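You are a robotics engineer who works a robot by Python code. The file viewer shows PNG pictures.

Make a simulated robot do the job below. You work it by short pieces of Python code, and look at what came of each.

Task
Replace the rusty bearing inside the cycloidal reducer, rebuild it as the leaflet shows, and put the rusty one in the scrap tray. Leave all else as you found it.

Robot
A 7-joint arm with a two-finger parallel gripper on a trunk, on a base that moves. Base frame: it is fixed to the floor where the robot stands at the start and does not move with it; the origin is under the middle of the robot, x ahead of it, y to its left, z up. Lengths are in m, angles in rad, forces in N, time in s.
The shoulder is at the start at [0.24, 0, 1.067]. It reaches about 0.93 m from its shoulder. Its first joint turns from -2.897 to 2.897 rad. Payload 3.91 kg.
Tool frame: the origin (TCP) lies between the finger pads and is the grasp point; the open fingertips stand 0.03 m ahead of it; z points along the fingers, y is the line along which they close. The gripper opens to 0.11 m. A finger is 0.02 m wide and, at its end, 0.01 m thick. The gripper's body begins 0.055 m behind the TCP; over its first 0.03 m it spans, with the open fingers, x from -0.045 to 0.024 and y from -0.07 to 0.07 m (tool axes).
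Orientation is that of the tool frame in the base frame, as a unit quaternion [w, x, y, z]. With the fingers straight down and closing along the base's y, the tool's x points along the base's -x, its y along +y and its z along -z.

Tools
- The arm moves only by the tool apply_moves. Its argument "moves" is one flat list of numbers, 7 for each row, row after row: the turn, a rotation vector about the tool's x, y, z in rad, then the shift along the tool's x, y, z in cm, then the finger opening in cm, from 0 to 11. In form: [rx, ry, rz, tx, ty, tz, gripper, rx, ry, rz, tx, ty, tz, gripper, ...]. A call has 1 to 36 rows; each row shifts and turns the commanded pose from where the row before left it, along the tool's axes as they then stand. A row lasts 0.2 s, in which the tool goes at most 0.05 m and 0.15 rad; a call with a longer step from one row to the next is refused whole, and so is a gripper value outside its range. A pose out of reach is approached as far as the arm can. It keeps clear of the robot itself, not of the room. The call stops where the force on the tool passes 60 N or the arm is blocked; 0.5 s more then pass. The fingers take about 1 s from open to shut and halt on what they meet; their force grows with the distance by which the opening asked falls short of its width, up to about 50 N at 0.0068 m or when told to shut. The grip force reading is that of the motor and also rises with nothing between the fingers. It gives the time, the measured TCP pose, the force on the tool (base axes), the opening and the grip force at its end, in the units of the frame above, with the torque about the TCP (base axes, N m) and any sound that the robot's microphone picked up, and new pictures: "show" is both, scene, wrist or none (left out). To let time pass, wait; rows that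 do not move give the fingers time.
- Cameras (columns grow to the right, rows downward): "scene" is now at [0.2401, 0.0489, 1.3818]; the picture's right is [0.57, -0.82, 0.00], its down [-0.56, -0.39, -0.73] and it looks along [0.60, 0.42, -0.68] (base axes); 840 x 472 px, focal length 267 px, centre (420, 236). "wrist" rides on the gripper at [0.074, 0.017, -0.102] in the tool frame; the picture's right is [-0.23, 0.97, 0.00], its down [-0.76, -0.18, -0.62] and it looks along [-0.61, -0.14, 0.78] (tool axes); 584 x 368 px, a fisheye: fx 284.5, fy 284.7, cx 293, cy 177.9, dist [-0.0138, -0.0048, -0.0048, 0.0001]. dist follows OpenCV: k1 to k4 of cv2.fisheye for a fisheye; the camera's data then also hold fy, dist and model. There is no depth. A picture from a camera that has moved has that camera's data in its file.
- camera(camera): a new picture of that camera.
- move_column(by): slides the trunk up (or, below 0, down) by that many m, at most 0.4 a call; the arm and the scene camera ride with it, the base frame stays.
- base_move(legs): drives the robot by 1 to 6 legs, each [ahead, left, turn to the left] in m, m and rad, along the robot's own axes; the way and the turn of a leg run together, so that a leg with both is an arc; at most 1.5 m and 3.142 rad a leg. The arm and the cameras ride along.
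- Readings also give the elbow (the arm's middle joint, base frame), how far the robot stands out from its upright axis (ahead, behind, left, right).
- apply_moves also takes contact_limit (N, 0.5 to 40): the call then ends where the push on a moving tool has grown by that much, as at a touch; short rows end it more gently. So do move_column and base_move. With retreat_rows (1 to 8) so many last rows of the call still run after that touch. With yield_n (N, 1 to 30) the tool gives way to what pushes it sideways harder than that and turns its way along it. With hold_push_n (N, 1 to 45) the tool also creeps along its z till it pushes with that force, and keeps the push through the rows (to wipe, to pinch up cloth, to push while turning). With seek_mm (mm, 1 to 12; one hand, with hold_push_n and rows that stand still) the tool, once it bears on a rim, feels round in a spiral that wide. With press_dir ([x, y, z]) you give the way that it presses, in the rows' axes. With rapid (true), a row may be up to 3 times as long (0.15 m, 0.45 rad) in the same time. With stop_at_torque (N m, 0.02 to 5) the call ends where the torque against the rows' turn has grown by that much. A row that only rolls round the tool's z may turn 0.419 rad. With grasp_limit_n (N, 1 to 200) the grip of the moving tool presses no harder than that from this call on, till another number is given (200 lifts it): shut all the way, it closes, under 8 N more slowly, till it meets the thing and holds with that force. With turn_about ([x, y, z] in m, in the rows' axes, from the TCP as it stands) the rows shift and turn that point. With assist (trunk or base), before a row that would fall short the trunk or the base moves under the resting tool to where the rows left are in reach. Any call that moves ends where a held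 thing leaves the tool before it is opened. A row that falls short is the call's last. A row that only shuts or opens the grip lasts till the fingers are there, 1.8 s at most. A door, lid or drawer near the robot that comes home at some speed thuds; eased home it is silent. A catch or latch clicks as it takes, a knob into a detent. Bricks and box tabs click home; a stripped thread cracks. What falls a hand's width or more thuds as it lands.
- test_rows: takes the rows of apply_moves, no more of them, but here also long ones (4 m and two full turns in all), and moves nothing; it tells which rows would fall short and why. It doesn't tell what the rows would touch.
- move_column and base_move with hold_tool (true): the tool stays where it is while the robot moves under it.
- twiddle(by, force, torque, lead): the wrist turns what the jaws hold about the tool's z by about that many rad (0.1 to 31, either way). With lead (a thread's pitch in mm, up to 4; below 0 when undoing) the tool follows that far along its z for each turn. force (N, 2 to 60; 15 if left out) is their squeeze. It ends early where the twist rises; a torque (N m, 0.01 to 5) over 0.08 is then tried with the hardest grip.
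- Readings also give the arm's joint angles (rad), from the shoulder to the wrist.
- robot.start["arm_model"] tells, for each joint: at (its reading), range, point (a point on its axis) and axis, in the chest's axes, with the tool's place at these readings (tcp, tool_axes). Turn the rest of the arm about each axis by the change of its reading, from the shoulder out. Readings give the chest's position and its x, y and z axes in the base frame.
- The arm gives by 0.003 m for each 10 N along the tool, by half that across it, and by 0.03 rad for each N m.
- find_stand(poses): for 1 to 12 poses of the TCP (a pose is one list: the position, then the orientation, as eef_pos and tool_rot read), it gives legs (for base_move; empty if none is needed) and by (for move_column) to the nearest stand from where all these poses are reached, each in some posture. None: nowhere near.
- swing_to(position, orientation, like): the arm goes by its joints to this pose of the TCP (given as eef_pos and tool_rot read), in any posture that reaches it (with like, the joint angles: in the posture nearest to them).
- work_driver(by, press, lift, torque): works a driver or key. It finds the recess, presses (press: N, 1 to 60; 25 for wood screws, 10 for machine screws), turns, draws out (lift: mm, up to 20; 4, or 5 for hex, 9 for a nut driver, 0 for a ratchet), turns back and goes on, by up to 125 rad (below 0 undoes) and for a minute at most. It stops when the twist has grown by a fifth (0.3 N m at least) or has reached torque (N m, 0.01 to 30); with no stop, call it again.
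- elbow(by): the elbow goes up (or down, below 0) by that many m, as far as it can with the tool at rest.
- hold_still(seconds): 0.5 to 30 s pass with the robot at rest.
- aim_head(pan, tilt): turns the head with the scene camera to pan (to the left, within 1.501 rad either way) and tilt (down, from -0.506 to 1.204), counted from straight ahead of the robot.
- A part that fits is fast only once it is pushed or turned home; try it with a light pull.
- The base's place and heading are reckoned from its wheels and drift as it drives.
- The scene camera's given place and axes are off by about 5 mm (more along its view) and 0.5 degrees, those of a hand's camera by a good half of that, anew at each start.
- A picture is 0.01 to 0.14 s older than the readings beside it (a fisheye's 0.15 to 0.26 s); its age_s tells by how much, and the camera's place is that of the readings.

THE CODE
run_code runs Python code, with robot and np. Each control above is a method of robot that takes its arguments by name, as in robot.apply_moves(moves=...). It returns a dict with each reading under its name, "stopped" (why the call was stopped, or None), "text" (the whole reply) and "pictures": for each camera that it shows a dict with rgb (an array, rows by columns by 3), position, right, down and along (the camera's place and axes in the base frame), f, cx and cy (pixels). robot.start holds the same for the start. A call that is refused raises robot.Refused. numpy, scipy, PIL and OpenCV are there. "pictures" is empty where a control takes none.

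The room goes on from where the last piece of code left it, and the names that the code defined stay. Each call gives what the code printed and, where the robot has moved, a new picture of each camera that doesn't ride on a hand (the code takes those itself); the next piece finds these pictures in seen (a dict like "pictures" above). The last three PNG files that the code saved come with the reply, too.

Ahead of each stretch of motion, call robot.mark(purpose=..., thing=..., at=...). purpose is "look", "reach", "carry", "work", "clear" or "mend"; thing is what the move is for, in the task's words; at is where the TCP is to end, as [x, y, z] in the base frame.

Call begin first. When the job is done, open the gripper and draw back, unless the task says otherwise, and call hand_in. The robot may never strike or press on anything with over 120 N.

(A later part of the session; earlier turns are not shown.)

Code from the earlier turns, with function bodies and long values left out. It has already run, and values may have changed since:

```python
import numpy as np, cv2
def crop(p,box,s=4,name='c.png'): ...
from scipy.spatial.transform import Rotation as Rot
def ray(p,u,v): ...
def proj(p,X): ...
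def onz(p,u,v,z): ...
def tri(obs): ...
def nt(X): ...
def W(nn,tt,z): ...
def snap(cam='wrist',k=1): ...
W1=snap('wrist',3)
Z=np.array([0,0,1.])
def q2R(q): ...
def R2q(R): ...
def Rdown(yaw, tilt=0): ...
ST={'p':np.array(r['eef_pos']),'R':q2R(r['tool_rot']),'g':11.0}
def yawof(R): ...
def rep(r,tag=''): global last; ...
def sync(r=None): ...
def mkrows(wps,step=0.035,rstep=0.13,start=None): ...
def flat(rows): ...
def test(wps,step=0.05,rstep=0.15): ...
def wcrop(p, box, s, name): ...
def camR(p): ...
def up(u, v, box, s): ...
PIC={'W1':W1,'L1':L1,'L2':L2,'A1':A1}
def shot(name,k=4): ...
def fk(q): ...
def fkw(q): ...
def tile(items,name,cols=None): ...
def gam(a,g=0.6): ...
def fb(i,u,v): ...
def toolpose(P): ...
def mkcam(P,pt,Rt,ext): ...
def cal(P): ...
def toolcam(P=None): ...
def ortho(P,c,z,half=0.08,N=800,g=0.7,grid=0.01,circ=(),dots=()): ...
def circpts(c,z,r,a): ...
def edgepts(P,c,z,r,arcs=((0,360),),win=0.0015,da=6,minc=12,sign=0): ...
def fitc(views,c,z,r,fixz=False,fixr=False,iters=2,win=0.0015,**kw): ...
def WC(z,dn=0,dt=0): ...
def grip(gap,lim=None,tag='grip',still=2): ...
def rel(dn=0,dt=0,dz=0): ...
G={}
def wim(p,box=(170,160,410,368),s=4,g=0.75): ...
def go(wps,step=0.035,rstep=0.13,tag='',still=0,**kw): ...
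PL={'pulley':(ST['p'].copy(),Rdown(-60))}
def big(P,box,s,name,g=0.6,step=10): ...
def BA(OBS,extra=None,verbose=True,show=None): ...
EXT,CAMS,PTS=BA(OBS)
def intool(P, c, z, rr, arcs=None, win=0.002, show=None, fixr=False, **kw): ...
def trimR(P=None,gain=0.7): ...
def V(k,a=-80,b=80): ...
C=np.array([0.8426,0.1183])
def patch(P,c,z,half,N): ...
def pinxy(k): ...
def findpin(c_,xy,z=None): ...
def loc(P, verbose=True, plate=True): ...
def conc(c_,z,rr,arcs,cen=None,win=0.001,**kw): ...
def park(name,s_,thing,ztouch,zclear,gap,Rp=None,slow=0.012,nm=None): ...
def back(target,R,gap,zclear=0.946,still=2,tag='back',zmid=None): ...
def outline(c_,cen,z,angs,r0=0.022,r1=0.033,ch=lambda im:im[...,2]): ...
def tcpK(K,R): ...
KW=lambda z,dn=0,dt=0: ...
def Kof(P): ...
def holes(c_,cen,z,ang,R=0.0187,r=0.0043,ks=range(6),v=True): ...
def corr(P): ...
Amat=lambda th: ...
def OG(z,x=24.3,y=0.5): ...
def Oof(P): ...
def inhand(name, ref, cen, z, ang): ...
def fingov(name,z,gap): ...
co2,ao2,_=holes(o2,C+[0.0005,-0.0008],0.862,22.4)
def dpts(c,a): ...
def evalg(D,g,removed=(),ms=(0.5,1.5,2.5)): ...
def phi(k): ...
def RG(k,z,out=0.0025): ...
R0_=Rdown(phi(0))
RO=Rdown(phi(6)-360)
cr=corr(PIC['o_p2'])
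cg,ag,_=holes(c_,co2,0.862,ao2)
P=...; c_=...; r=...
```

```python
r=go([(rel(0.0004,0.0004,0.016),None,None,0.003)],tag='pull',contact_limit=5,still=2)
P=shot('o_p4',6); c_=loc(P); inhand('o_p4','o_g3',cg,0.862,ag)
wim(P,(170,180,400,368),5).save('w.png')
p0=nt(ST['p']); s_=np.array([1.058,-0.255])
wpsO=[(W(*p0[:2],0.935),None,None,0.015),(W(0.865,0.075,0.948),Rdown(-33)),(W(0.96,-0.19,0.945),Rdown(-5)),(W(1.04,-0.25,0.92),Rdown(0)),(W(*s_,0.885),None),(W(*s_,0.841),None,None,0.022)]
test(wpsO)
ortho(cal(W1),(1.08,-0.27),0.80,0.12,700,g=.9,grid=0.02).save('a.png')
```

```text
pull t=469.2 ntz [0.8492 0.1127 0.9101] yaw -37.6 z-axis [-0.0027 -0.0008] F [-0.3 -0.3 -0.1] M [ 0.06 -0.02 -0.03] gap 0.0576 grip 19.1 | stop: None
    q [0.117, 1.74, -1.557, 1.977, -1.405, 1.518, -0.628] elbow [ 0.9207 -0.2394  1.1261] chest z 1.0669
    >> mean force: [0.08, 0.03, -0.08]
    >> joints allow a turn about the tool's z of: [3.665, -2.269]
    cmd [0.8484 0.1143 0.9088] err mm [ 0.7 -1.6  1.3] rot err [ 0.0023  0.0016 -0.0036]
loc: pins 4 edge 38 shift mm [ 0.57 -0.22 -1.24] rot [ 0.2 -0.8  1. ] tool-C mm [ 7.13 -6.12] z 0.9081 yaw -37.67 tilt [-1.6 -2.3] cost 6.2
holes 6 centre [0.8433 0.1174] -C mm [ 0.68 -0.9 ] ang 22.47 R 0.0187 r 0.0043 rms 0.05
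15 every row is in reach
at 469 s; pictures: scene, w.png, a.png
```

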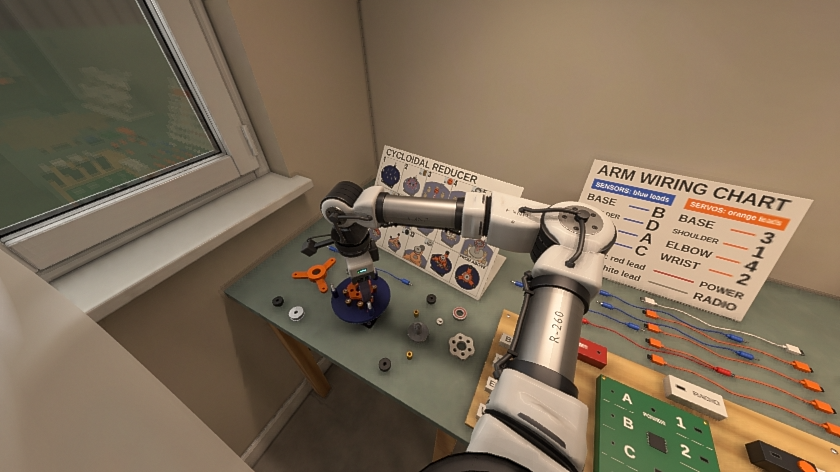

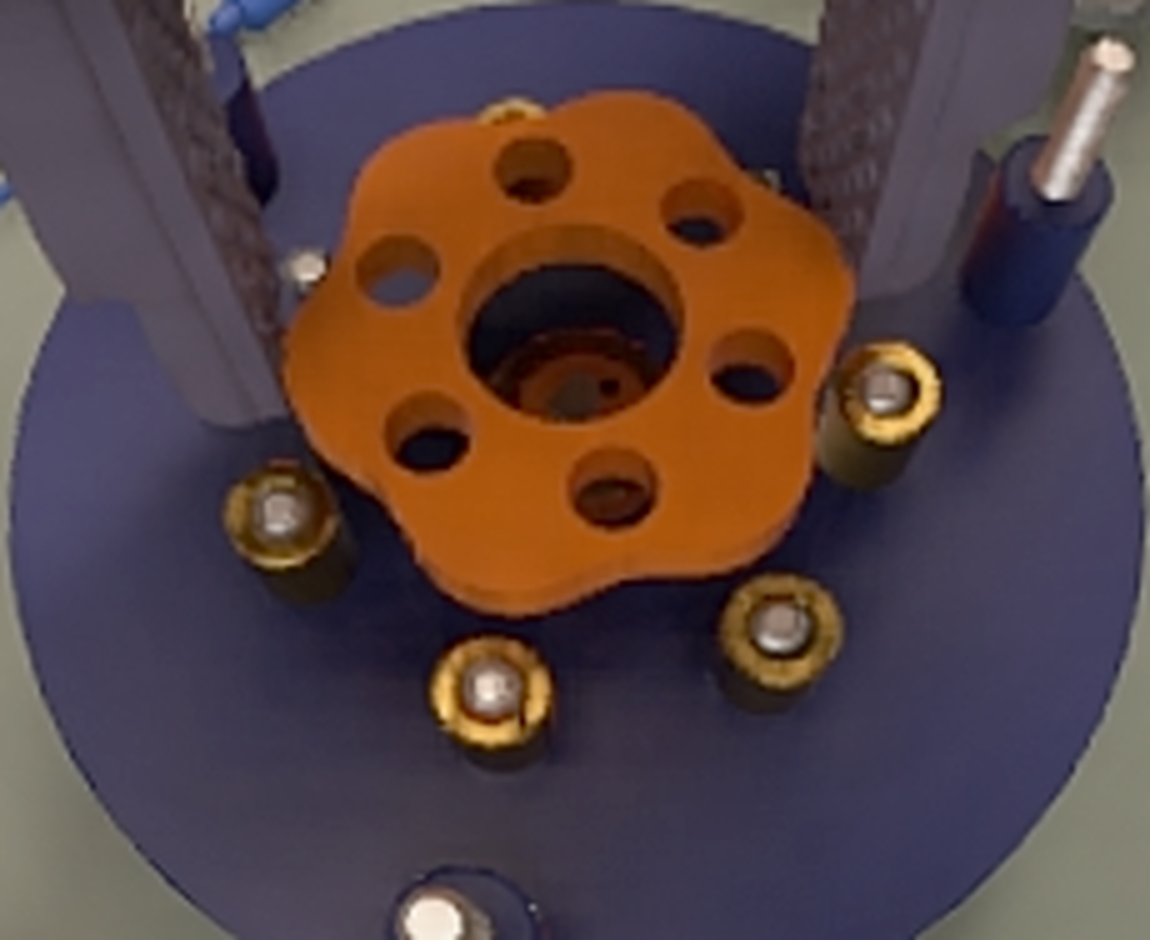

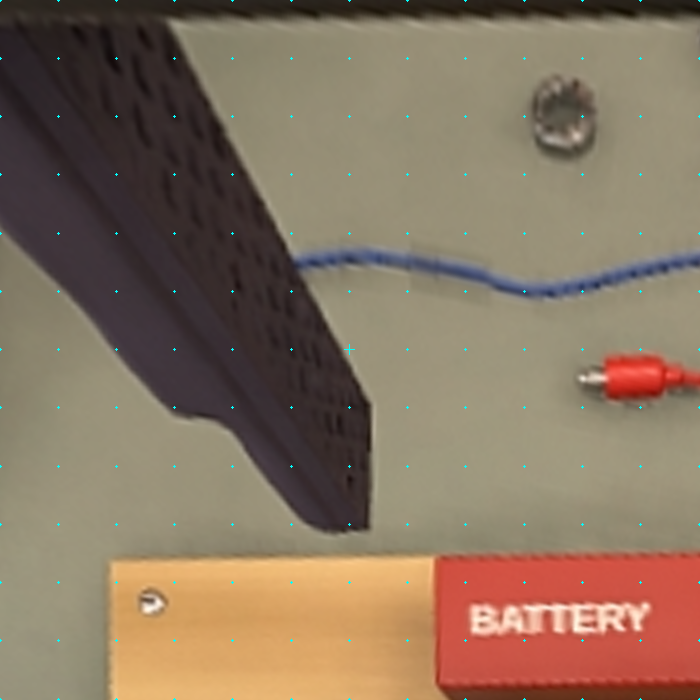

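```python
robot.mark(purpose='carry',thing='orange cycloid disc',at=W(*s_,0.8325).tolist())
r=go(wpsO,tag='carry'); assert not r['stopped']
r=go([(W(*s_,0.822),None,None,0.002)],tag='touch',contact_limit=3)
P=shot('orange_set'); PL['orange']=(ST['p'].copy(),ST['R'].copy())
assert r['stopped'] and abs(r['eef_pos'][2]-0.8325)<0.004
robot.mark(purpose='clear',thing='orange cycloid disc',at=W(*s_,0.87).tolist())
r=grip(6.8,still=0,tag='open'); P=shot('orange_rel',6)
cOt,aOt,_=holes(cal(P),s_-[0.0075,0],0.808,0.3+60)
robot.mark(purpose='reach',thing='rusty bearing',at=WC(0.886,0,-0.002).tolist())
R1=Rdown(0.85); off=W(-0.001,0.001,0)
r=go([(W(*s_,0.868),None),(W(1.035,-0.245,0.925),None,2.7),(W(0.955,-0.17,0.945),R1),(WC(0.946,0.008,-0.02),None),(WC(0.93,0,-0.002)+off,None),(WC(0.908,0,-0.002)+off,None,None,0.022)],tag='back',still=2)
P=shot('ru0',8); c_=loc(P); tile([wim(PIC['orange_rel'],(190,170,390,350),4),wim(P,(190,170,390,350),4)],'w.png')
ortho(c_,C,0.862,0.02,800,grid=0.005).save('a.png')
```

```text
carry t=473.7 ntz [ 1.0604 -0.2562  0.8389] yaw 0.1 z-axis [-0.0065 -0.003 ] F [-0.1 -0.3 -0.5] M [-0.06 -0.02  0.01] gap 0.0576 grip 18.6 | stop: None
    q [0.944, 1.51, -1.58, 1.808, -1.63, 1.581, -2.281] elbow [ 0.8014 -0.5038  1.046 ] chest z 1.0655
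    >> joints allow a turn about the tool's z of: [5.411, -0.698]
    cmd [ 1.058 -0.255  0.841] err mm [ 2.4 -1.2 -2.1] rot err [ 0.003   0.0065 -0.0023]
touch t=475.4 ntz [ 1.0603 -0.2556  0.8324] yaw 0.1 z-axis [-0.0062 -0.0011] F [-0.  -0.7  0.9] M [-0.04  0.01 -0.01] gap 0.0576 grip 18.7 | stop: stopped in row 6: the force on the tool changed by as much as was asked; the commanded pose now lies on the row's line, as far along as the tool got
    q [0.946, 1.503, -1.59, 1.806, -1.637, 1.573, -2.281] elbow [ 0.7998 -0.5053  1.0416] chest z 1.0654
    >> joints allow a turn about the tool's z of: [5.411, -0.698]
    >> stopped in row 6: the force on the tool changed by as much as was asked; the commanded pose now lies on the row's line, as far along as the tool got
    cmd [ 1.058  -0.255   0.8324] err mm [ 2.3 -0.6  0. ] rot err [ 0.0011  0.0062 -0.0023]
open t=476.3 ntz [ 1.0603 -0.2556  0.8324] yaw 0.1 z-axis [-0.0062 -0.0011] F [-0.2 -0.3 -0.1] M [-0.02 -0.02 -0.01] gap 0.0675 grip 0.1 | stop: None
    q [0.946, 1.503, -1.59, 1.806, -1.637, 1.573, -2.281] elbow [ 0.7998 -0.5053  1.0416] chest z 1.0655
    >> mean force: [-0.03, -0.22, 0.07]
    >> joints allow a turn about the tool's z of: [5.411, -0.698]
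holes 5 centre [ 1.0525 -0.2555] -C mm [ 209.88 -373.77] ang 59.57 R 0.0186 r 0.0042 rms 0.87
back t=480.7 ntz [0.8415 0.1177 0.9091] yaw 0.8 z-axis [-0.004   0.0006] F [ 0.  -0.2 -0.6] M [ 0.02 -0.03  0.01] gap 0.0275 grip 0.1 | stop: None
    q [0.101, 1.707, -1.534, 1.983, -1.429, 1.548, -1.276] elbow [ 0.9203 -0.2388  1.1196] chest z 1.067
    >> mean force: [-0.11, -0.25, -0.62]
    >> joints allow a turn about the tool's z of: [4.363, -1.745]
    cmd [0.8416 0.1173 0.908 ] err mm [-0.1  0.4  1.1] rot err [-0.0006  0.0039  0.0004]
loc: pins 3 edge 31 shift mm [ 0.53 -0.78  0.07] rot [ 1.  -0.4  0.9] tool-C mm [ 0.27 -1.58] z 0.9095 yaw 0.86 tilt [-1.8  1.6] cost 3.3
at 481 s; pictures: scene, w.png, a.png
```

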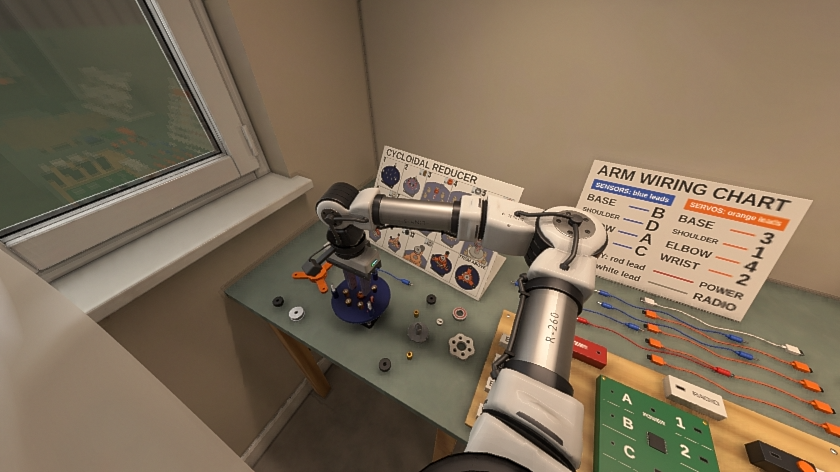

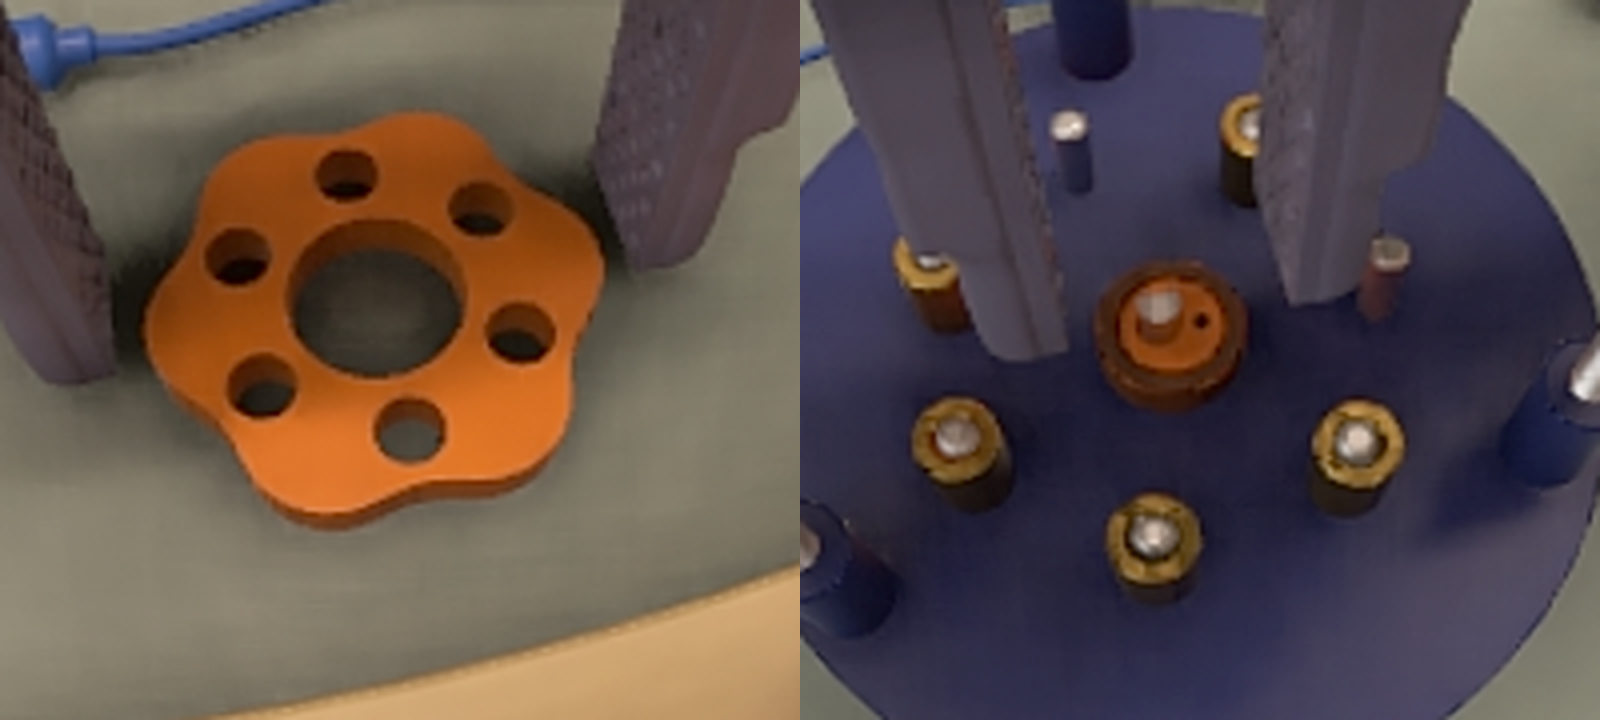

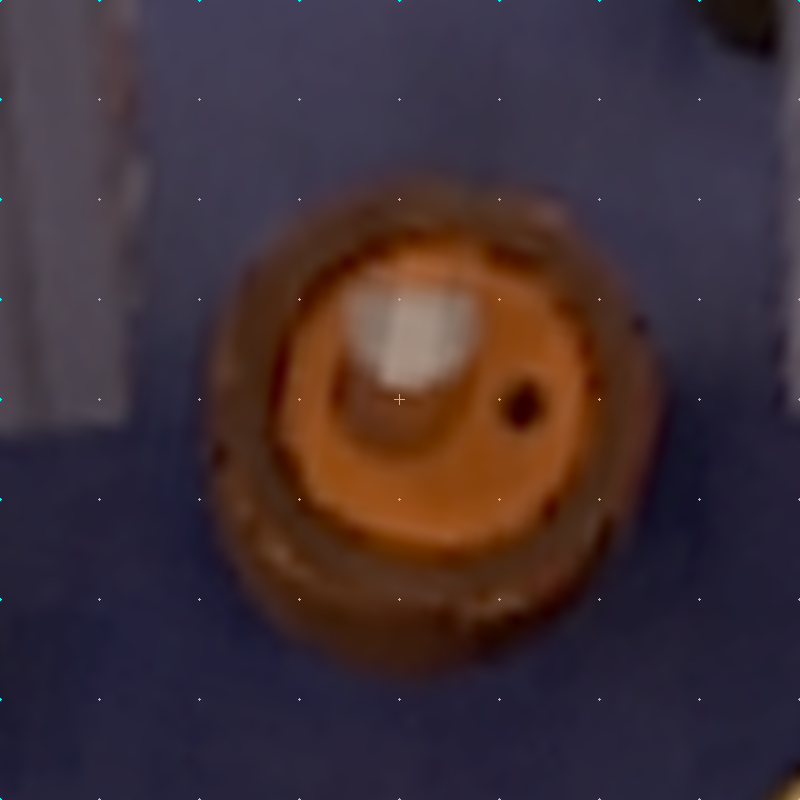

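```python
cr=corr(PIC['ru0'])
r=go([(WC(0.897,0,-0.0017)+cr,R1,2.7,0.007),(WC(0.8862,0,-0.0017)+cr,R1,2.7,0.003)],tag='downRu',contact_limit=3,still=1)
assert not r['stopped']
robot.mark(purpose='work',thing='rusty bearing',at=WC(0.94,0,-0.002).tolist())
r=grip(0,30); P=shot('ru_g',8); loc(P); G['rusty']=dict(cmd=(ST['p'].copy(),ST['R'].copy()),pose=P['loc'],gap=r['finger_gap'])
r=go([(rel(dz=0.012),None,None,0.003)],tag='pull',contact_limit=20,still=2)
P=shot('ru_p1',8); loc(P); tile([wim(PIC[k],(205,180,365,320),5.5) for k in ('ru_g','ru_p1')],'w.png')
```

```text
downRu t=482.4 ntz [0.8424 0.1165 0.8853] yaw 0.9 z-axis [-0.002   0.0003] F [ 0.3  0.1 -0.3] M [-0.   -0.01 -0.01] gap 0.0275 grip 0.0 | stop: None
    q [0.101, 1.679, -1.58, 1.993, -1.475, 1.517, -1.269] elbow [ 0.9213 -0.2372  1.1043] chest z 1.067
    >> joints allow a turn about the tool's z of: [4.363, -1.745]
    cmd [0.8413 0.1172 0.8847] err mm [ 1.1 -0.7  0.6] rot err [-0.0003  0.002  -0.0016]
grip t=483.8 ntz [0.8424 0.1165 0.8853] yaw 0.9 z-axis [-0.002   0.0003] F [ 0.1 -0.6 -0.4] M [-0.01  0.04  0.01] gap 0.0212 grip 28.3 | stop: None
    q [0.101, 1.679, -1.58, 1.993, -1.475, 1.517, -1.269] elbow [ 0.9213 -0.2372  1.1043] chest z 1.067
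    >> mean force: [-0.01, -0.23, 0.04]
    >> joints allow a turn about the tool's z of: [4.363, -1.745]
loc: pins 3 edge 30 shift mm [-0.22 -0.82 -0.06] rot [ 1.5 -0.4  0.5] tool-C mm [-0.7 -2.2] z 0.8852 yaw 0.92 tilt [-1.2  2.8] cost 3.4
pull t=485.2 ntz [0.8409 0.117  0.8976] yaw 0.9 z-axis [-0.002   0.0003] F [-0.8  0.9 -0.5] M [0.02 0.03 0.03] gap 0.0212 grip 29.6 | stop: None
    q [0.101, 1.693, -1.559, 1.99, -1.454, 1.531, -1.271] elbow [ 0.9206 -0.235   1.1127] chest z 1.067
    >> mean force: [-0.36, 0.17, -0.11]
    >> joints allow a turn about the tool's z of: [4.363, -1.745]
    cmd [0.8413 0.1172 0.8967] err mm [-0.5 -0.2  0.9] rot err [-0.0003  0.002  -0.0016]
loc: pins 3 edge 28 shift mm [ 0.48  0.24 -1.01] rot [1.6 0.1 0.8] tool-C mm [-0.97 -2.15] z 0.8968 yaw 0.87 tilt [-0.2  1.8] cost 5.5
at 485 s; pictures: scene, w.png
```

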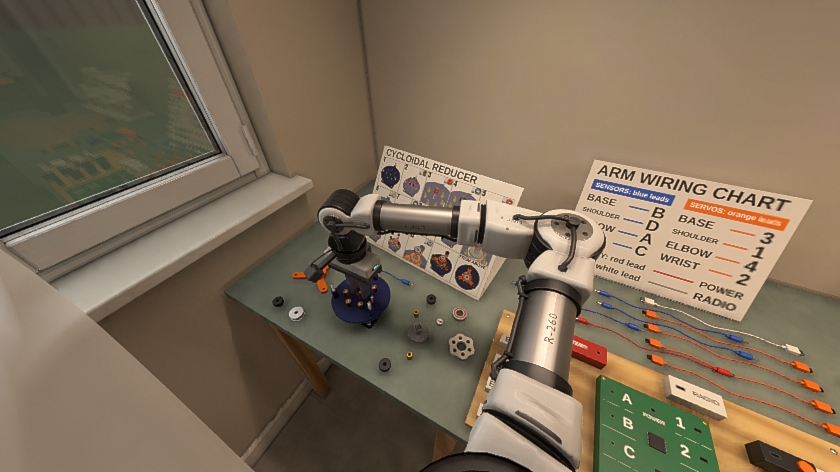

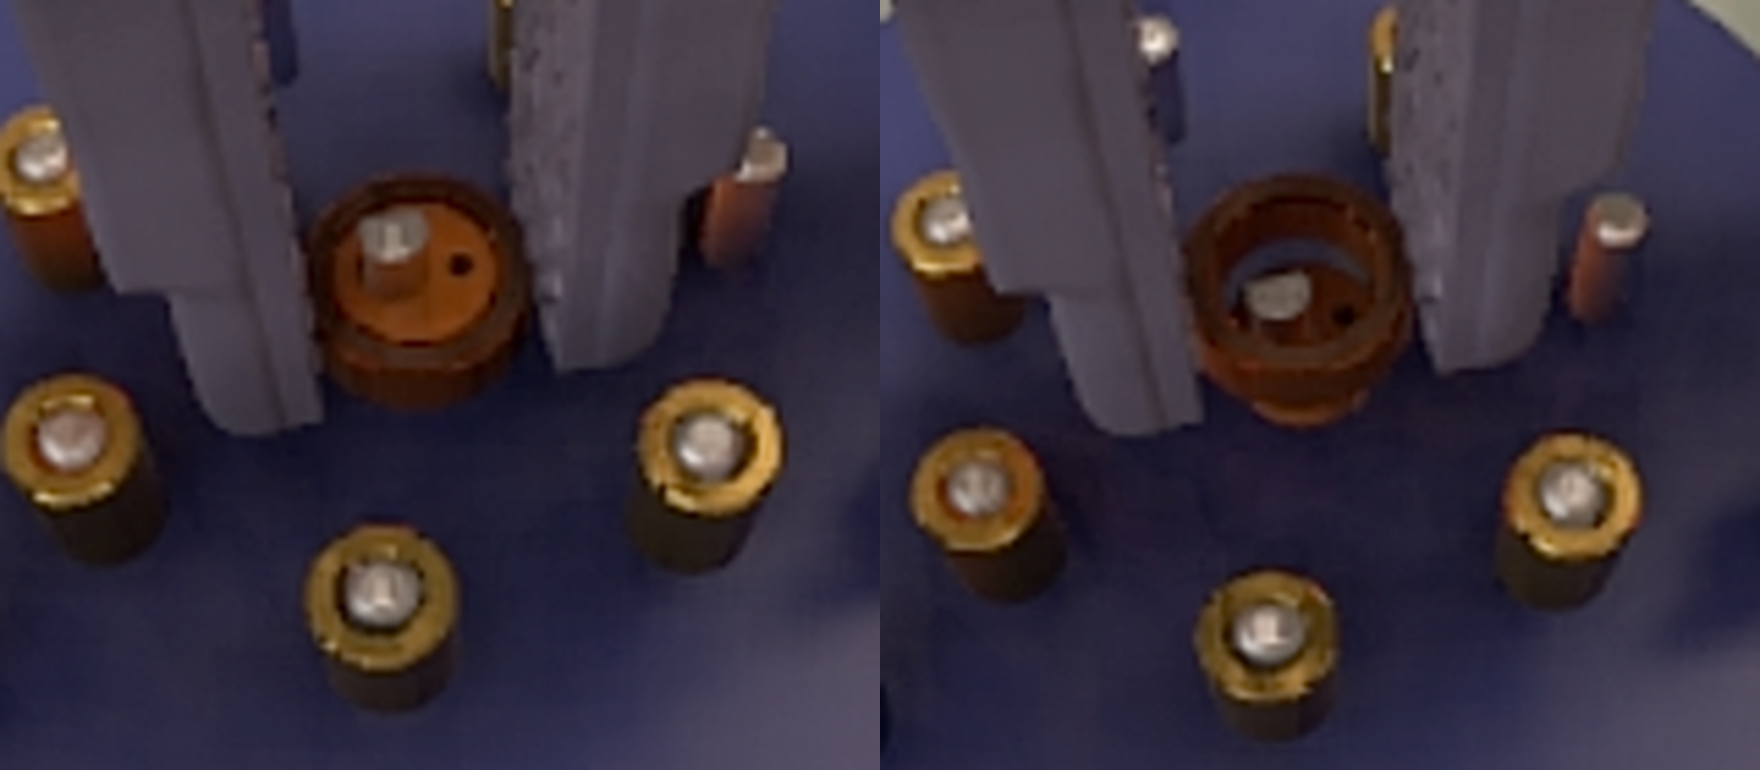

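```python
park('rusty',(0.955,-0.157),'rusty bearing',0.8315,0.94,3.0,slow=0.003)
def topick(name,gap,thing,zhop=0.875,dz=0.018,R=None,via=None):
    p1,R1_=PL[name]; R1_=R1_ if R is None else R; p0=nt(ST['p']); q=nt(p1); d=q[:2]-p0[:2]; u=d/np.linalg.norm(d)
    robot.mark(purpose='reach',thing=thing,at=p1.tolist())
    wps=[(W(*p0[:2],max(p0[2]+0.02,zhop-0.015)),None,None,0.03),(W(*(p0[:2]+u*0.02),zhop),None,gap)]+(via or [])+[(W(*(q[:2]-u*0.015),zhop),R1_),(W(*q[:2],max(min(zhop-0.015,0.885),q[2]+dz+0.01)),None),(W(*q[:2],q[2]+dz),None,None,0.02)]
    r=go(wps,tag='to '+name,rstep=0.145,still=2); assert not r['stopped']
    return shot(name+'_pk0',6)
P=topick('r0',2.0,'roller',zhop=0.895)
x,d=intool(P,nt(PL['r0'][0])[:2]+[-0.002,0],0.816,0.0057,win=0.002,show='a.png')
tile([wim(PIC['rusty_rel'],(220,190,340,300),6),wim(P,(200,190,360,330),5)],'w.png')
```

```text
carry t=489.3 ntz [ 0.955  -0.1577  0.8381] yaw 0.9 z-axis [-0.002   0.0003] F [-0.3  0.6  0.1] M [-0.02 -0.02  0.01] gap 0.0212 grip 28.9 | stop: None
    q [0.885, 1.541, -1.62, 2.155, -1.62, 1.546, -1.887] elbow [ 0.8153 -0.4894  1.0562] chest z 1.0674
    >> joints allow a turn about the tool's z of: [4.887, -1.047]
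    cmd [ 0.955  -0.157   0.8395] err mm [-0.  -0.7 -1.4] rot err [-0.0003  0.002  -0.0016]
touch t=491.0 ntz [ 0.9568 -0.1569  0.8318] yaw 0.9 z-axis [-0.0017  0.0023] F [ 0.2 -0.3  0.9] M [-0.02  0.03  0.  ] gap 0.0212 grip 29.0 | stop: stopped in row 6: the force on the tool changed by as much as was asked; the commanded pose now lies on the row's line, as far along as the tool got
    q [0.885, 1.534, -1.637, 2.152, -1.637, 1.536, -1.887] elbow [ 0.8162 -0.4911  1.0513] chest z 1.0673
    >> joints allow a turn about the tool's z of: [4.887, -1.047]
    >> stopped in row 6: the force on the tool changed by as much as was asked; the commanded pose now lies on the row's line, as far along as the tool got
    cmd [ 0.955  -0.157   0.8318] err mm [1.8 0.1 0. ] rot err [-0.0023  0.0017 -0.0016]
open t=491.9 ntz [ 0.9568 -0.1569  0.8318] yaw 0.9 z-axis [-0.002   0.0003] F [ 0.7  0.9 -0.1] M [-0.04  0.02  0.02] gap 0.0302 grip 0.1 | stop: None
    q [0.885, 1.534, -1.637, 2.152, -1.637, 1.536, -1.887] elbow [ 0.8162 -0.4911  1.0513] chest z 1.0674
    >> mean force: [0.11, 0.02, -0.16]
    >> joints allow a turn about the tool's z of: [4.887, -1.047]
to r0 t=494.3 ntz [ 0.8908 -0.0045  0.8601] yaw 13.6 z-axis [-0.0019  0.0021] F [ 0.1 -0.3 -0.8] M [ 0.03  0.01 -0.01] gap 0.0199 grip 0.1 | stop: None
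    q [0.471, 1.585, -1.587, 2.161, -1.566, 1.55, -1.691] elbow [ 0.9021 -0.3672  1.0703] chest z 1.0677
    >> mean force: [-0.14, 0.02, -0.18]
    >> joints allow a turn about the tool's z of: [4.712, -1.222]
    cmd [ 0.89   -0.005   0.8601] err mm [0.8 0.5 0. ] rot err [-0.0025  0.0014 -0.0004]
circle [ 0.8895 -0.0045  0.816   0.0049] n [32] med err mm 0.11
   centre - tool axis (n,t) mm [-1.04 -0.24]  tool [ 0.8907 -0.0043  0.8598]
at 494 s; pictures: scene, a.png, w.png
```

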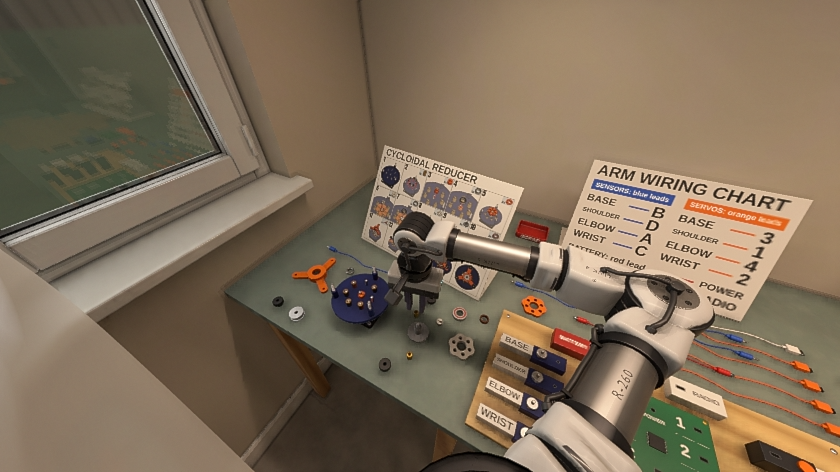

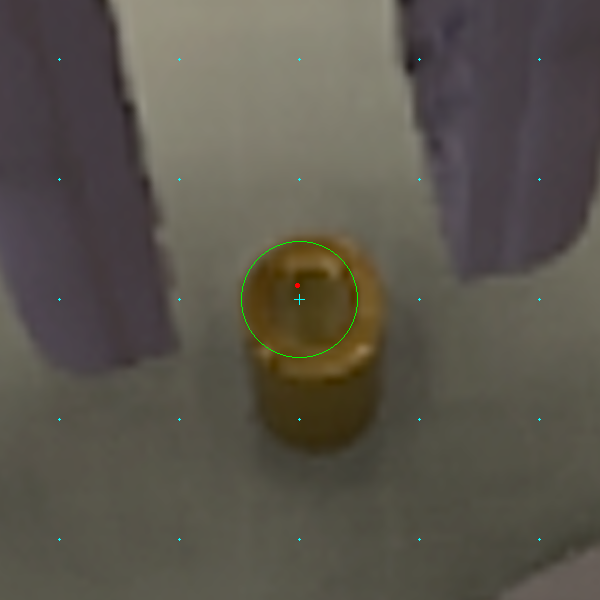

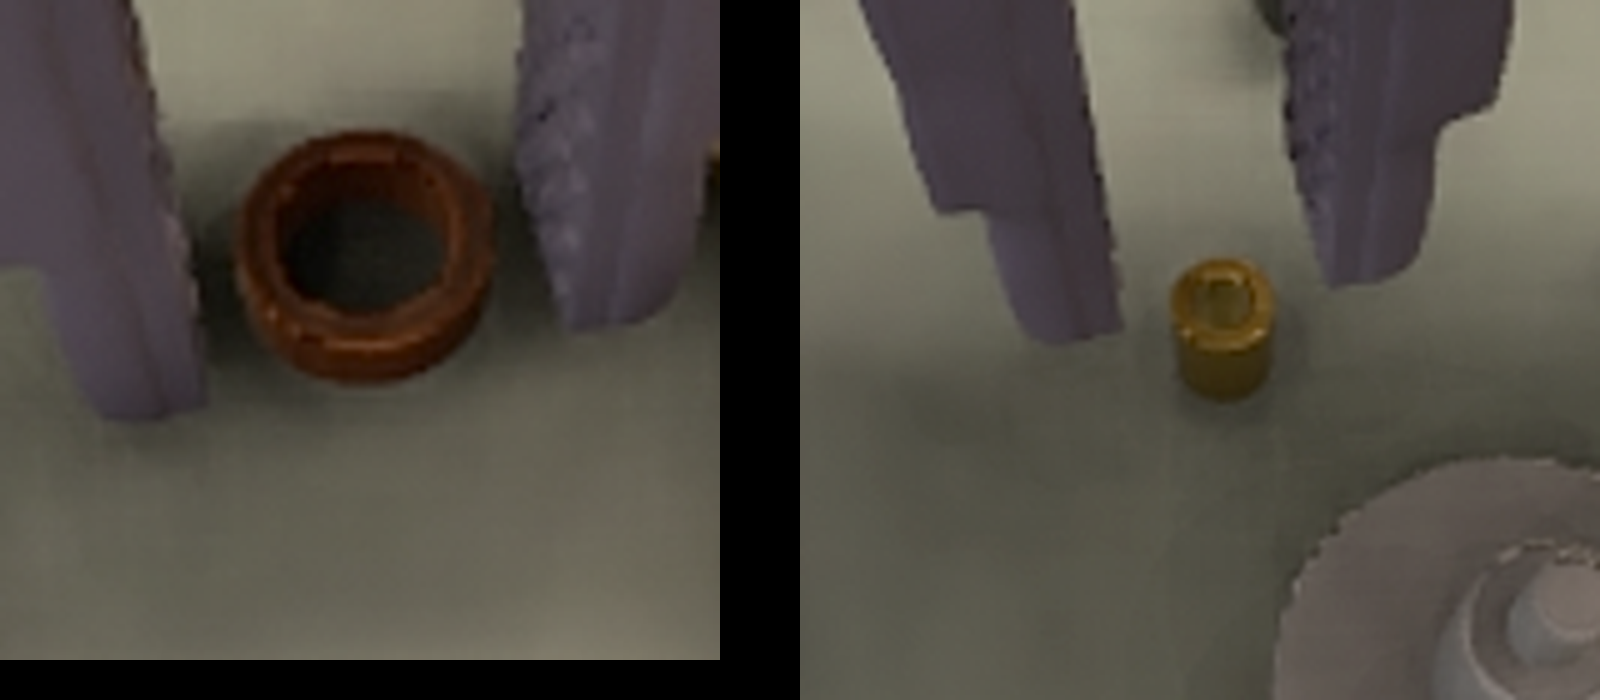

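```python
def pick(name,dn=0,dt=0,dz=0,lim=20,thing=''):
    p1,R1_=PL[name]
    r=go([(W(*(nt(ST['p'])[:2]+[dn,dt]),p1[2]+dz+0.006),None,None,0.007),(W(*(nt(ST['p'])[:2]+[dn,dt]),p1[2]+dz),None,None,0.003)],tag='down',contact_limit=3,still=1)
    r=grip(0,lim); return shot(name+'_pk1',6)
def asref(P,ref):
    # camera of picture P as if the tool stood at the reference (seated) pose, corrected for the grip height
    p,R=PIC[ref]['loc']; return mkcam(P,p+Z*P.get('dz',0),R,EXT)
def carry(target,R,thing,zclear,zend=None,lift=0.02,via=None,still=2):
    p0=nt(ST['p']); q=nt(target); d=q[:2]-p0[:2]; u=d/np.linalg.norm(d)
    robot.mark(purpose='carry',thing=thing,at=(target if zend is None else W(*q[:2],zend)).tolist())
    wps=[(W(*p0[:2],p0[2]+lift),None,0,0.012),(W(*(p0[:2]+u*0.006),max(zclear-0.03,p0[2]+lift+0.01)),None),(W(*(p0[:2]+u*0.03),zclear),None)]+(via or [])+[(W(*(q[:2]-u*0.015),zclear+0.003),R),(W(*q[:2],max(zclear-0.008,q[2]+0.004)),None),(target,None,None,0.013)]
    r=go(wps,tag='carry',rstep=0.145,still=still); assert not r['stopped']; return r
P=pick('r0',0.0003,-0.0009,-0.001)
P['dz']=toolpose(P)[0][2]-toolpose(PIC['r0_set'])[0][2]; print('dz',P['dz'],'gap',last['finger_gap'])
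assert abs(last['finger_gap']-0.011)<0.001
gp=G['r0']['pose'][0]; off=G['r0']['cmd'][0]-gp; print(nt(off))
r=carry(W(*nt(gp+off)[:2],gp[2]+0.0195),R0_,'roller',0.946,zend=gp[2])
H=shot('r0_h',8); H['dz']=P['dz']; loc(H); print('tool - ref mm',(nt(H['loc'][0]-gp)*1e3).round(2))
tile([ortho(asref(q,'r0_g'),pinxy(0),0.870,0.012,600,grid=0.002,circ=[(*pinxy(0),0.0058)]) for q in (PIC['r0_g'],PIC['r0_p1'],H)],'a.png')
wim(H,(200,190,380,340),5).save('w.png')
```

```text
down t=495.6 ntz [ 0.8902 -0.0057  0.8407] yaw 13.8 z-axis [-0.002   0.0001] F [-1.   0.8 -0.5] M [-0.01  0.03  0.01] gap 0.0199 grip 0.0 | stop: None
    q [0.471, 1.566, -1.628, 2.157, -1.606, 1.525, -1.696] elbow [ 0.8976 -0.3687  1.0595] chest z 1.0677
    >> joints allow a turn about the tool's z of: [4.712, -1.222]
    cmd [ 0.8903 -0.0059  0.8411] err mm [-0.1  0.2 -0.4] rot err [-0.0005  0.0019 -0.0029]
grip t=497.2 ntz [ 0.8902 -0.0057  0.8407] yaw 13.8 z-axis [-0.002   0.0001] F [-0.6  0.5  0.3] M [0.   0.01 0.03] gap 0.0108 grip 23.6 | stop: None
    q [0.471, 1.566, -1.628, 2.157, -1.606, 1.525, -1.696] elbow [ 0.8976 -0.3687  1.0595] chest z 1.0677
    >> mean force: [0.04, 0.04, -0.03]
    >> joints allow a turn about the tool's z of: [4.712, -1.222]
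dz -9.566669615390655e-05 gap 0.0108
[-0.0005  0.0018  0.0003]
carry t=500.2 ntz [0.8782 0.1286 0.9136] yaw 13.8 z-axis [-0.002   0.0001] F [ 0.1  1.6 -0.3] M [-0.02 -0.   -0.01] gap 0.0108 grip 22.1 | stop: None
    q [0.087, 1.677, -1.517, 1.869, -1.45, 1.592, -1.597] elbow [ 0.9189 -0.2319  1.1092] chest z 1.0669
    >> mean force: [0.55, -0.13, -0.45]
    >> joints allow a turn about the tool's z of: [4.712, -1.396]
    cmd [0.8777 0.1285 0.914 ] err mm [ 0.4  0.1 -0.4] rot err [-0.0005  0.0019 -0.0029]
loc: pins 3 edge 41 shift mm [-0.11 -0.46 -0.61] rot [ 1.3  0.  -0.1] tool-C mm [35.79  9.27] z 0.9130 yaw 13.73 tilt [-1.1  1.6] cost 4.0
tool - ref mm [ 0.14  0.95 18.48]
at 500 s; pictures: scene, a.png, w.png
```

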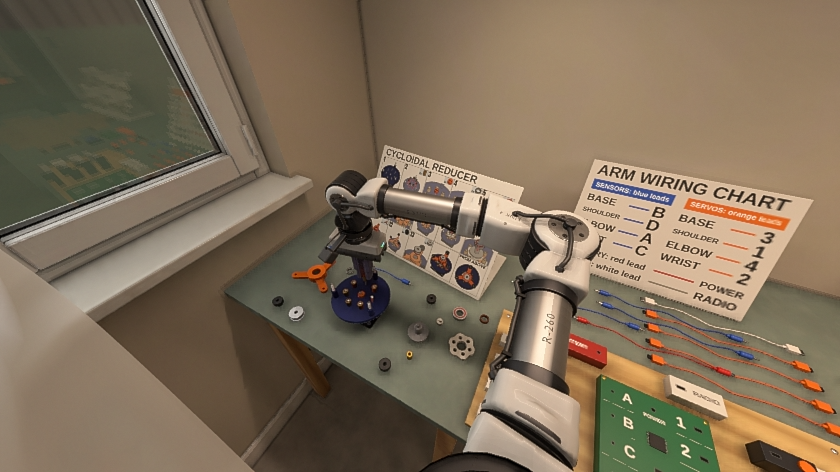

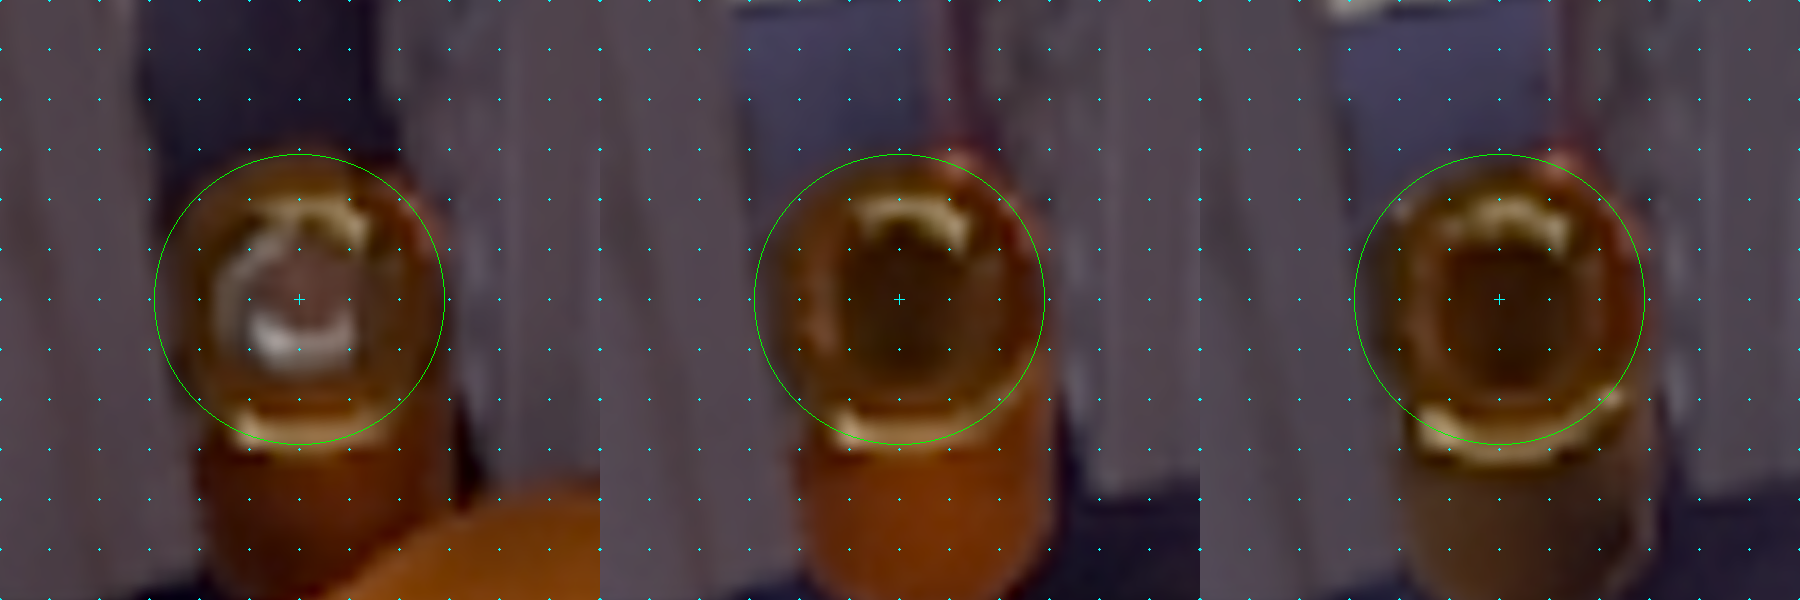

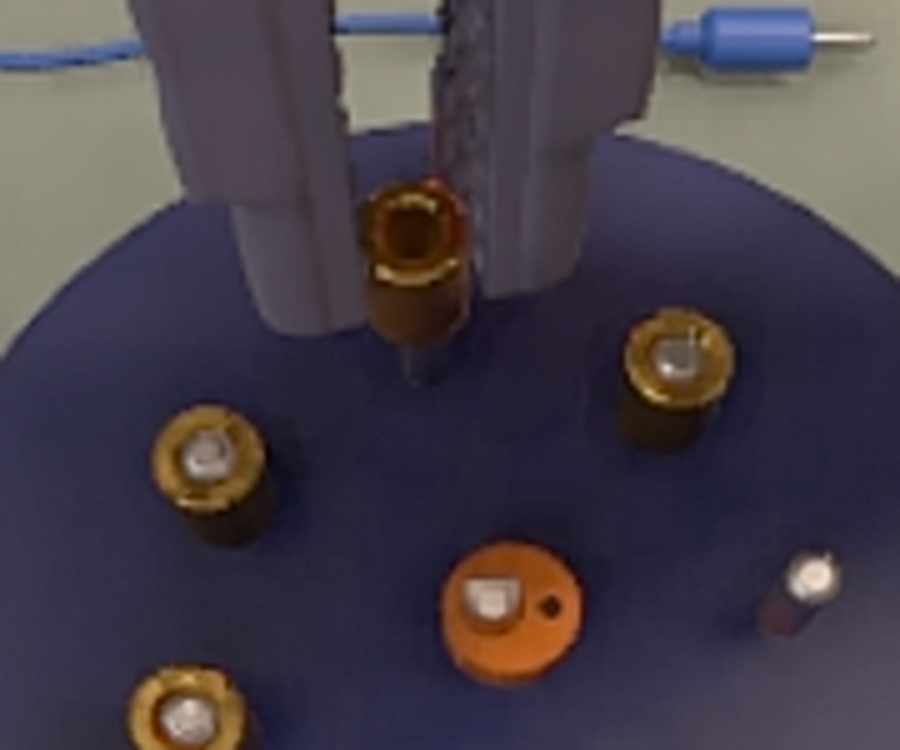

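```python
def insert(H,name,dn=0,dt=0,dz=0,lim=4,step=0.0025,over=0.003,arm=0.036,tag='insert'):
    # dn,dt: where the part sits in the hand, against the reference grip
    gp,gR=G[name]['pose']; p,R=H['loc']
    e=(p+R[:,2]*arm)-(gp+gR[:,2]*arm); e=nt(e); lat=np.array([-e[0]-dn,-e[1]-dt]); depth=p[2]-(gp[2]+dz)
    print('lateral corr mm',(lat*1e3).round(2),'depth mm %.1f'%(depth*1e3))
    r=go([(rel(lat[0],lat[1],-0.0005),None),(rel(lat[0],lat[1],-depth-over),None,None,step)],tag=tag,contact_limit=lim)
    r=rep(robot.hold_still(seconds=0.5),'hold') if not r['stopped'] else r
    P=shot(name+'_in',8); loc(P); print('tool - seated ref mm',(nt(P['loc'][0]-gp-Z*dz)*1e3).round(2)); return P
robot.mark(purpose='work',thing='roller',at=gp.tolist())
P=insert(H,'r0',-0.00025,-0.0002,H['dz'])
wim(P,(200,190,380,340),5).save('w.png')
```

```text
lateral corr mm [ 0.04 -0.89] depth mm 18.6
insert t=503.0 ntz [0.8783 0.1267 0.8932] yaw 13.7 z-axis [-0.002   0.0001] F [ 0.  -0.3  0.3] M [-0.01  0.03  0.02] gap 0.0108 grip 22.6 | stop: stopped in row 10: the force on the tool changed by as much as was asked; the commanded pose now lies on the row's line, as far along as the tool got
    q [0.091, 1.656, -1.548, 1.876, -1.482, 1.566, -1.595] elbow [ 0.923  -0.2314  1.0973] chest z 1.0669
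    >> joints allow a turn about the tool's z of: [4.712, -1.396]
    >> stopped in row 10: the force on the tool changed by as much as was asked; the commanded pose now lies on the row's line, as far along as the tool got
    cmd [0.8778 0.1276 0.8932] err mm [ 0.5 -0.8  0. ] rot err [-0.0005  0.0019 -0.0023]
loc: pins 4 edge 39 shift mm [ 0.14 -0.88 -0.23] rot [ 1.  -0.3  0.2] tool-C mm [35.95  7.94] z 0.8941 yaw 13.71 tilt [-1.3  1.8] cost 6.4
tool - seated ref mm [ 0.31 -0.38 -0.29]
at 503 s; pictures: scene, w.png
```

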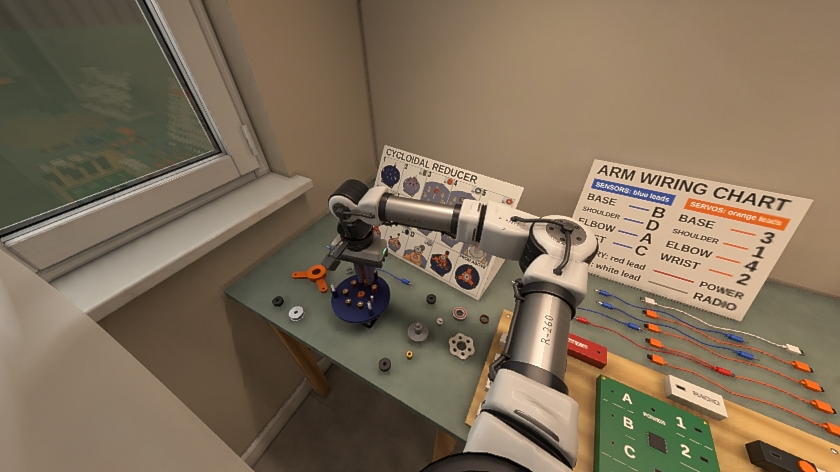

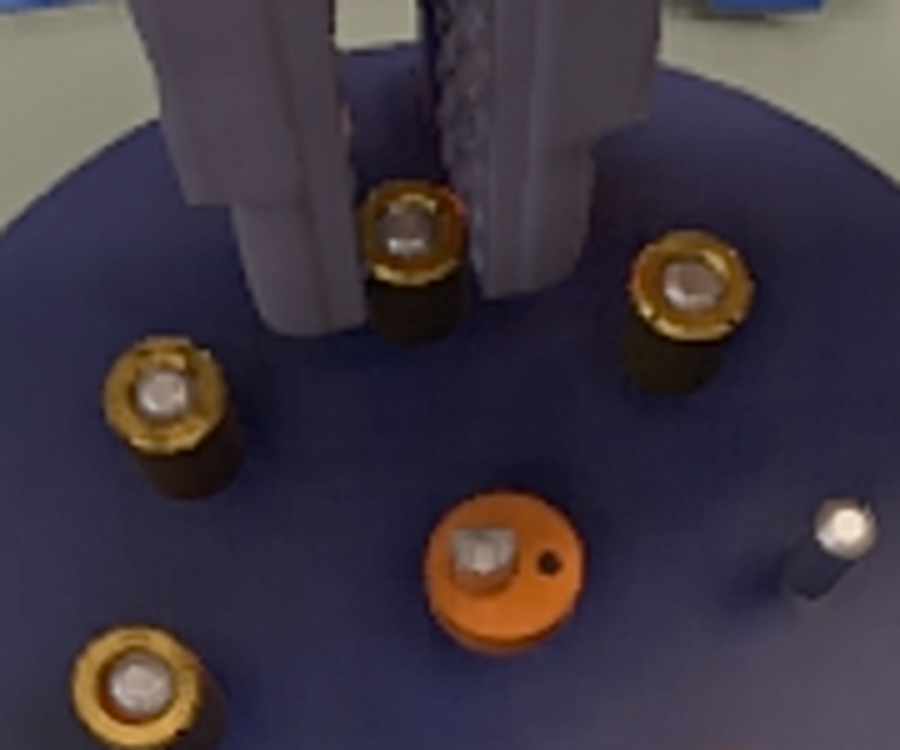

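```python
def leave(name,gap,thing,zclear=0.942,dz=0.018,R=None,first=0.02,via=None,Rmid=None):
    # from the reducer to just above a parked part
    p1,R1_=PL[name]; R1_=R1_ if R is None else R; p0=nt(ST['p']); q=nt(p1); d=q[:2]-p0[:2]; u=d/np.linalg.norm(d)
    robot.mark(purpose='reach',thing=thing,at=p1.tolist())
    R0r=ST['R']; rv=Rot.from_matrix(R0r.T@R1_).as_rotvec(); Ri=lambda f:R0r@Rot.from_rotvec(rv*f).as_matrix()
    wps=[(W(*p0[:2],p0[2]+first),None,None,0.011),(W(*p0[:2],max(zclear-0.004,p0[2]+first+0.004)),None,None,0.03),(W(*(p0[:2]+u*0.03),zclear+0.004),Ri(0.2),gap)]+(via or [])+[(W(*(q[:2]-u*0.035),zclear),Ri(0.75)),(W(*(q[:2]-u*0.006),zclear-0.035),R1_),(W(*q[:2],q[2]+dz+0.018),None),(W(*q[:2],q[2]+dz),None,None,0.02)]
    r=go(wps,tag='to '+name,rstep=0.145,still=2); assert not r['stopped']
    return shot(name+'_pk0',6)
def release(gap,thing):
    robot.mark(purpose='clear',thing=thing,at=(ST['p']+Z*0.04).tolist()); return grip(gap,still=0,tag='open')
def tblcmp(name,P,z,half=0.015,c=None,name2='a.png',N=600):
    c=nt(toolpose(PIC[name+'_rel'])[0])[:2] if c is None else c
    tile([ortho(cal(q),c,z,half,N,grid=half/5,dots=[nt(toolpose(q)[0])[:2]]) for q in (PIC[name+'_rel'],P)],name2)
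    print('tool now - tool at release mm',(nt(toolpose(P)[0]-toolpose(PIC[name+'_rel'])[0])*1e3).round(1))
release(1.75,'roller')
P=leave('r5',2.0,'second roller'); tblcmp('r5',P,0.816)
```

```text
open t=503.8 ntz [0.8782 0.1268 0.8933] yaw 13.9 z-axis [-0.0001 -0.002 ] F [ 0.4  0.3 -0.1] M [ 0.02  0.03 -0.02] gap 0.0181 grip 0.0 | stop: None
    q [0.091, 1.656, -1.548, 1.878, -1.482, 1.566, -1.595] elbow [ 0.923  -0.2314  1.0973] chest z 1.0669
    >> mean force: [0.02, 0.11, -0.04]
    >> joints allow a turn about the tool's z of: [4.712, -1.396]
to r5 t=508.1 ntz [ 0.7912 -0.0443  0.8597] yaw -89.1 z-axis [0.0032 0.0024] F [ 0.8 -0.1  0.3] M [ 0.01 -0.01 -0.01] gap 0.02 grip 0.1 | stop: None
    q [0.543, 1.796, -1.658, 2.491, -1.504, 1.337, 0.342] elbow [ 0.8827 -0.3838  1.1441] chest z 1.0674
    >> mean force: [-0.13, 0.18, -0.63]
    >> joints allow a turn about the tool's z of: [2.618, -3.316]
    cmd [ 0.79   -0.045   0.8569] err mm [1.2 0.7 2.8] rot err [-0.0032  0.0023 -0.0035]
tool now - tool at release mm [ 0.4  1.  19.4]
at 508 s; pictures: scene, a.png
```

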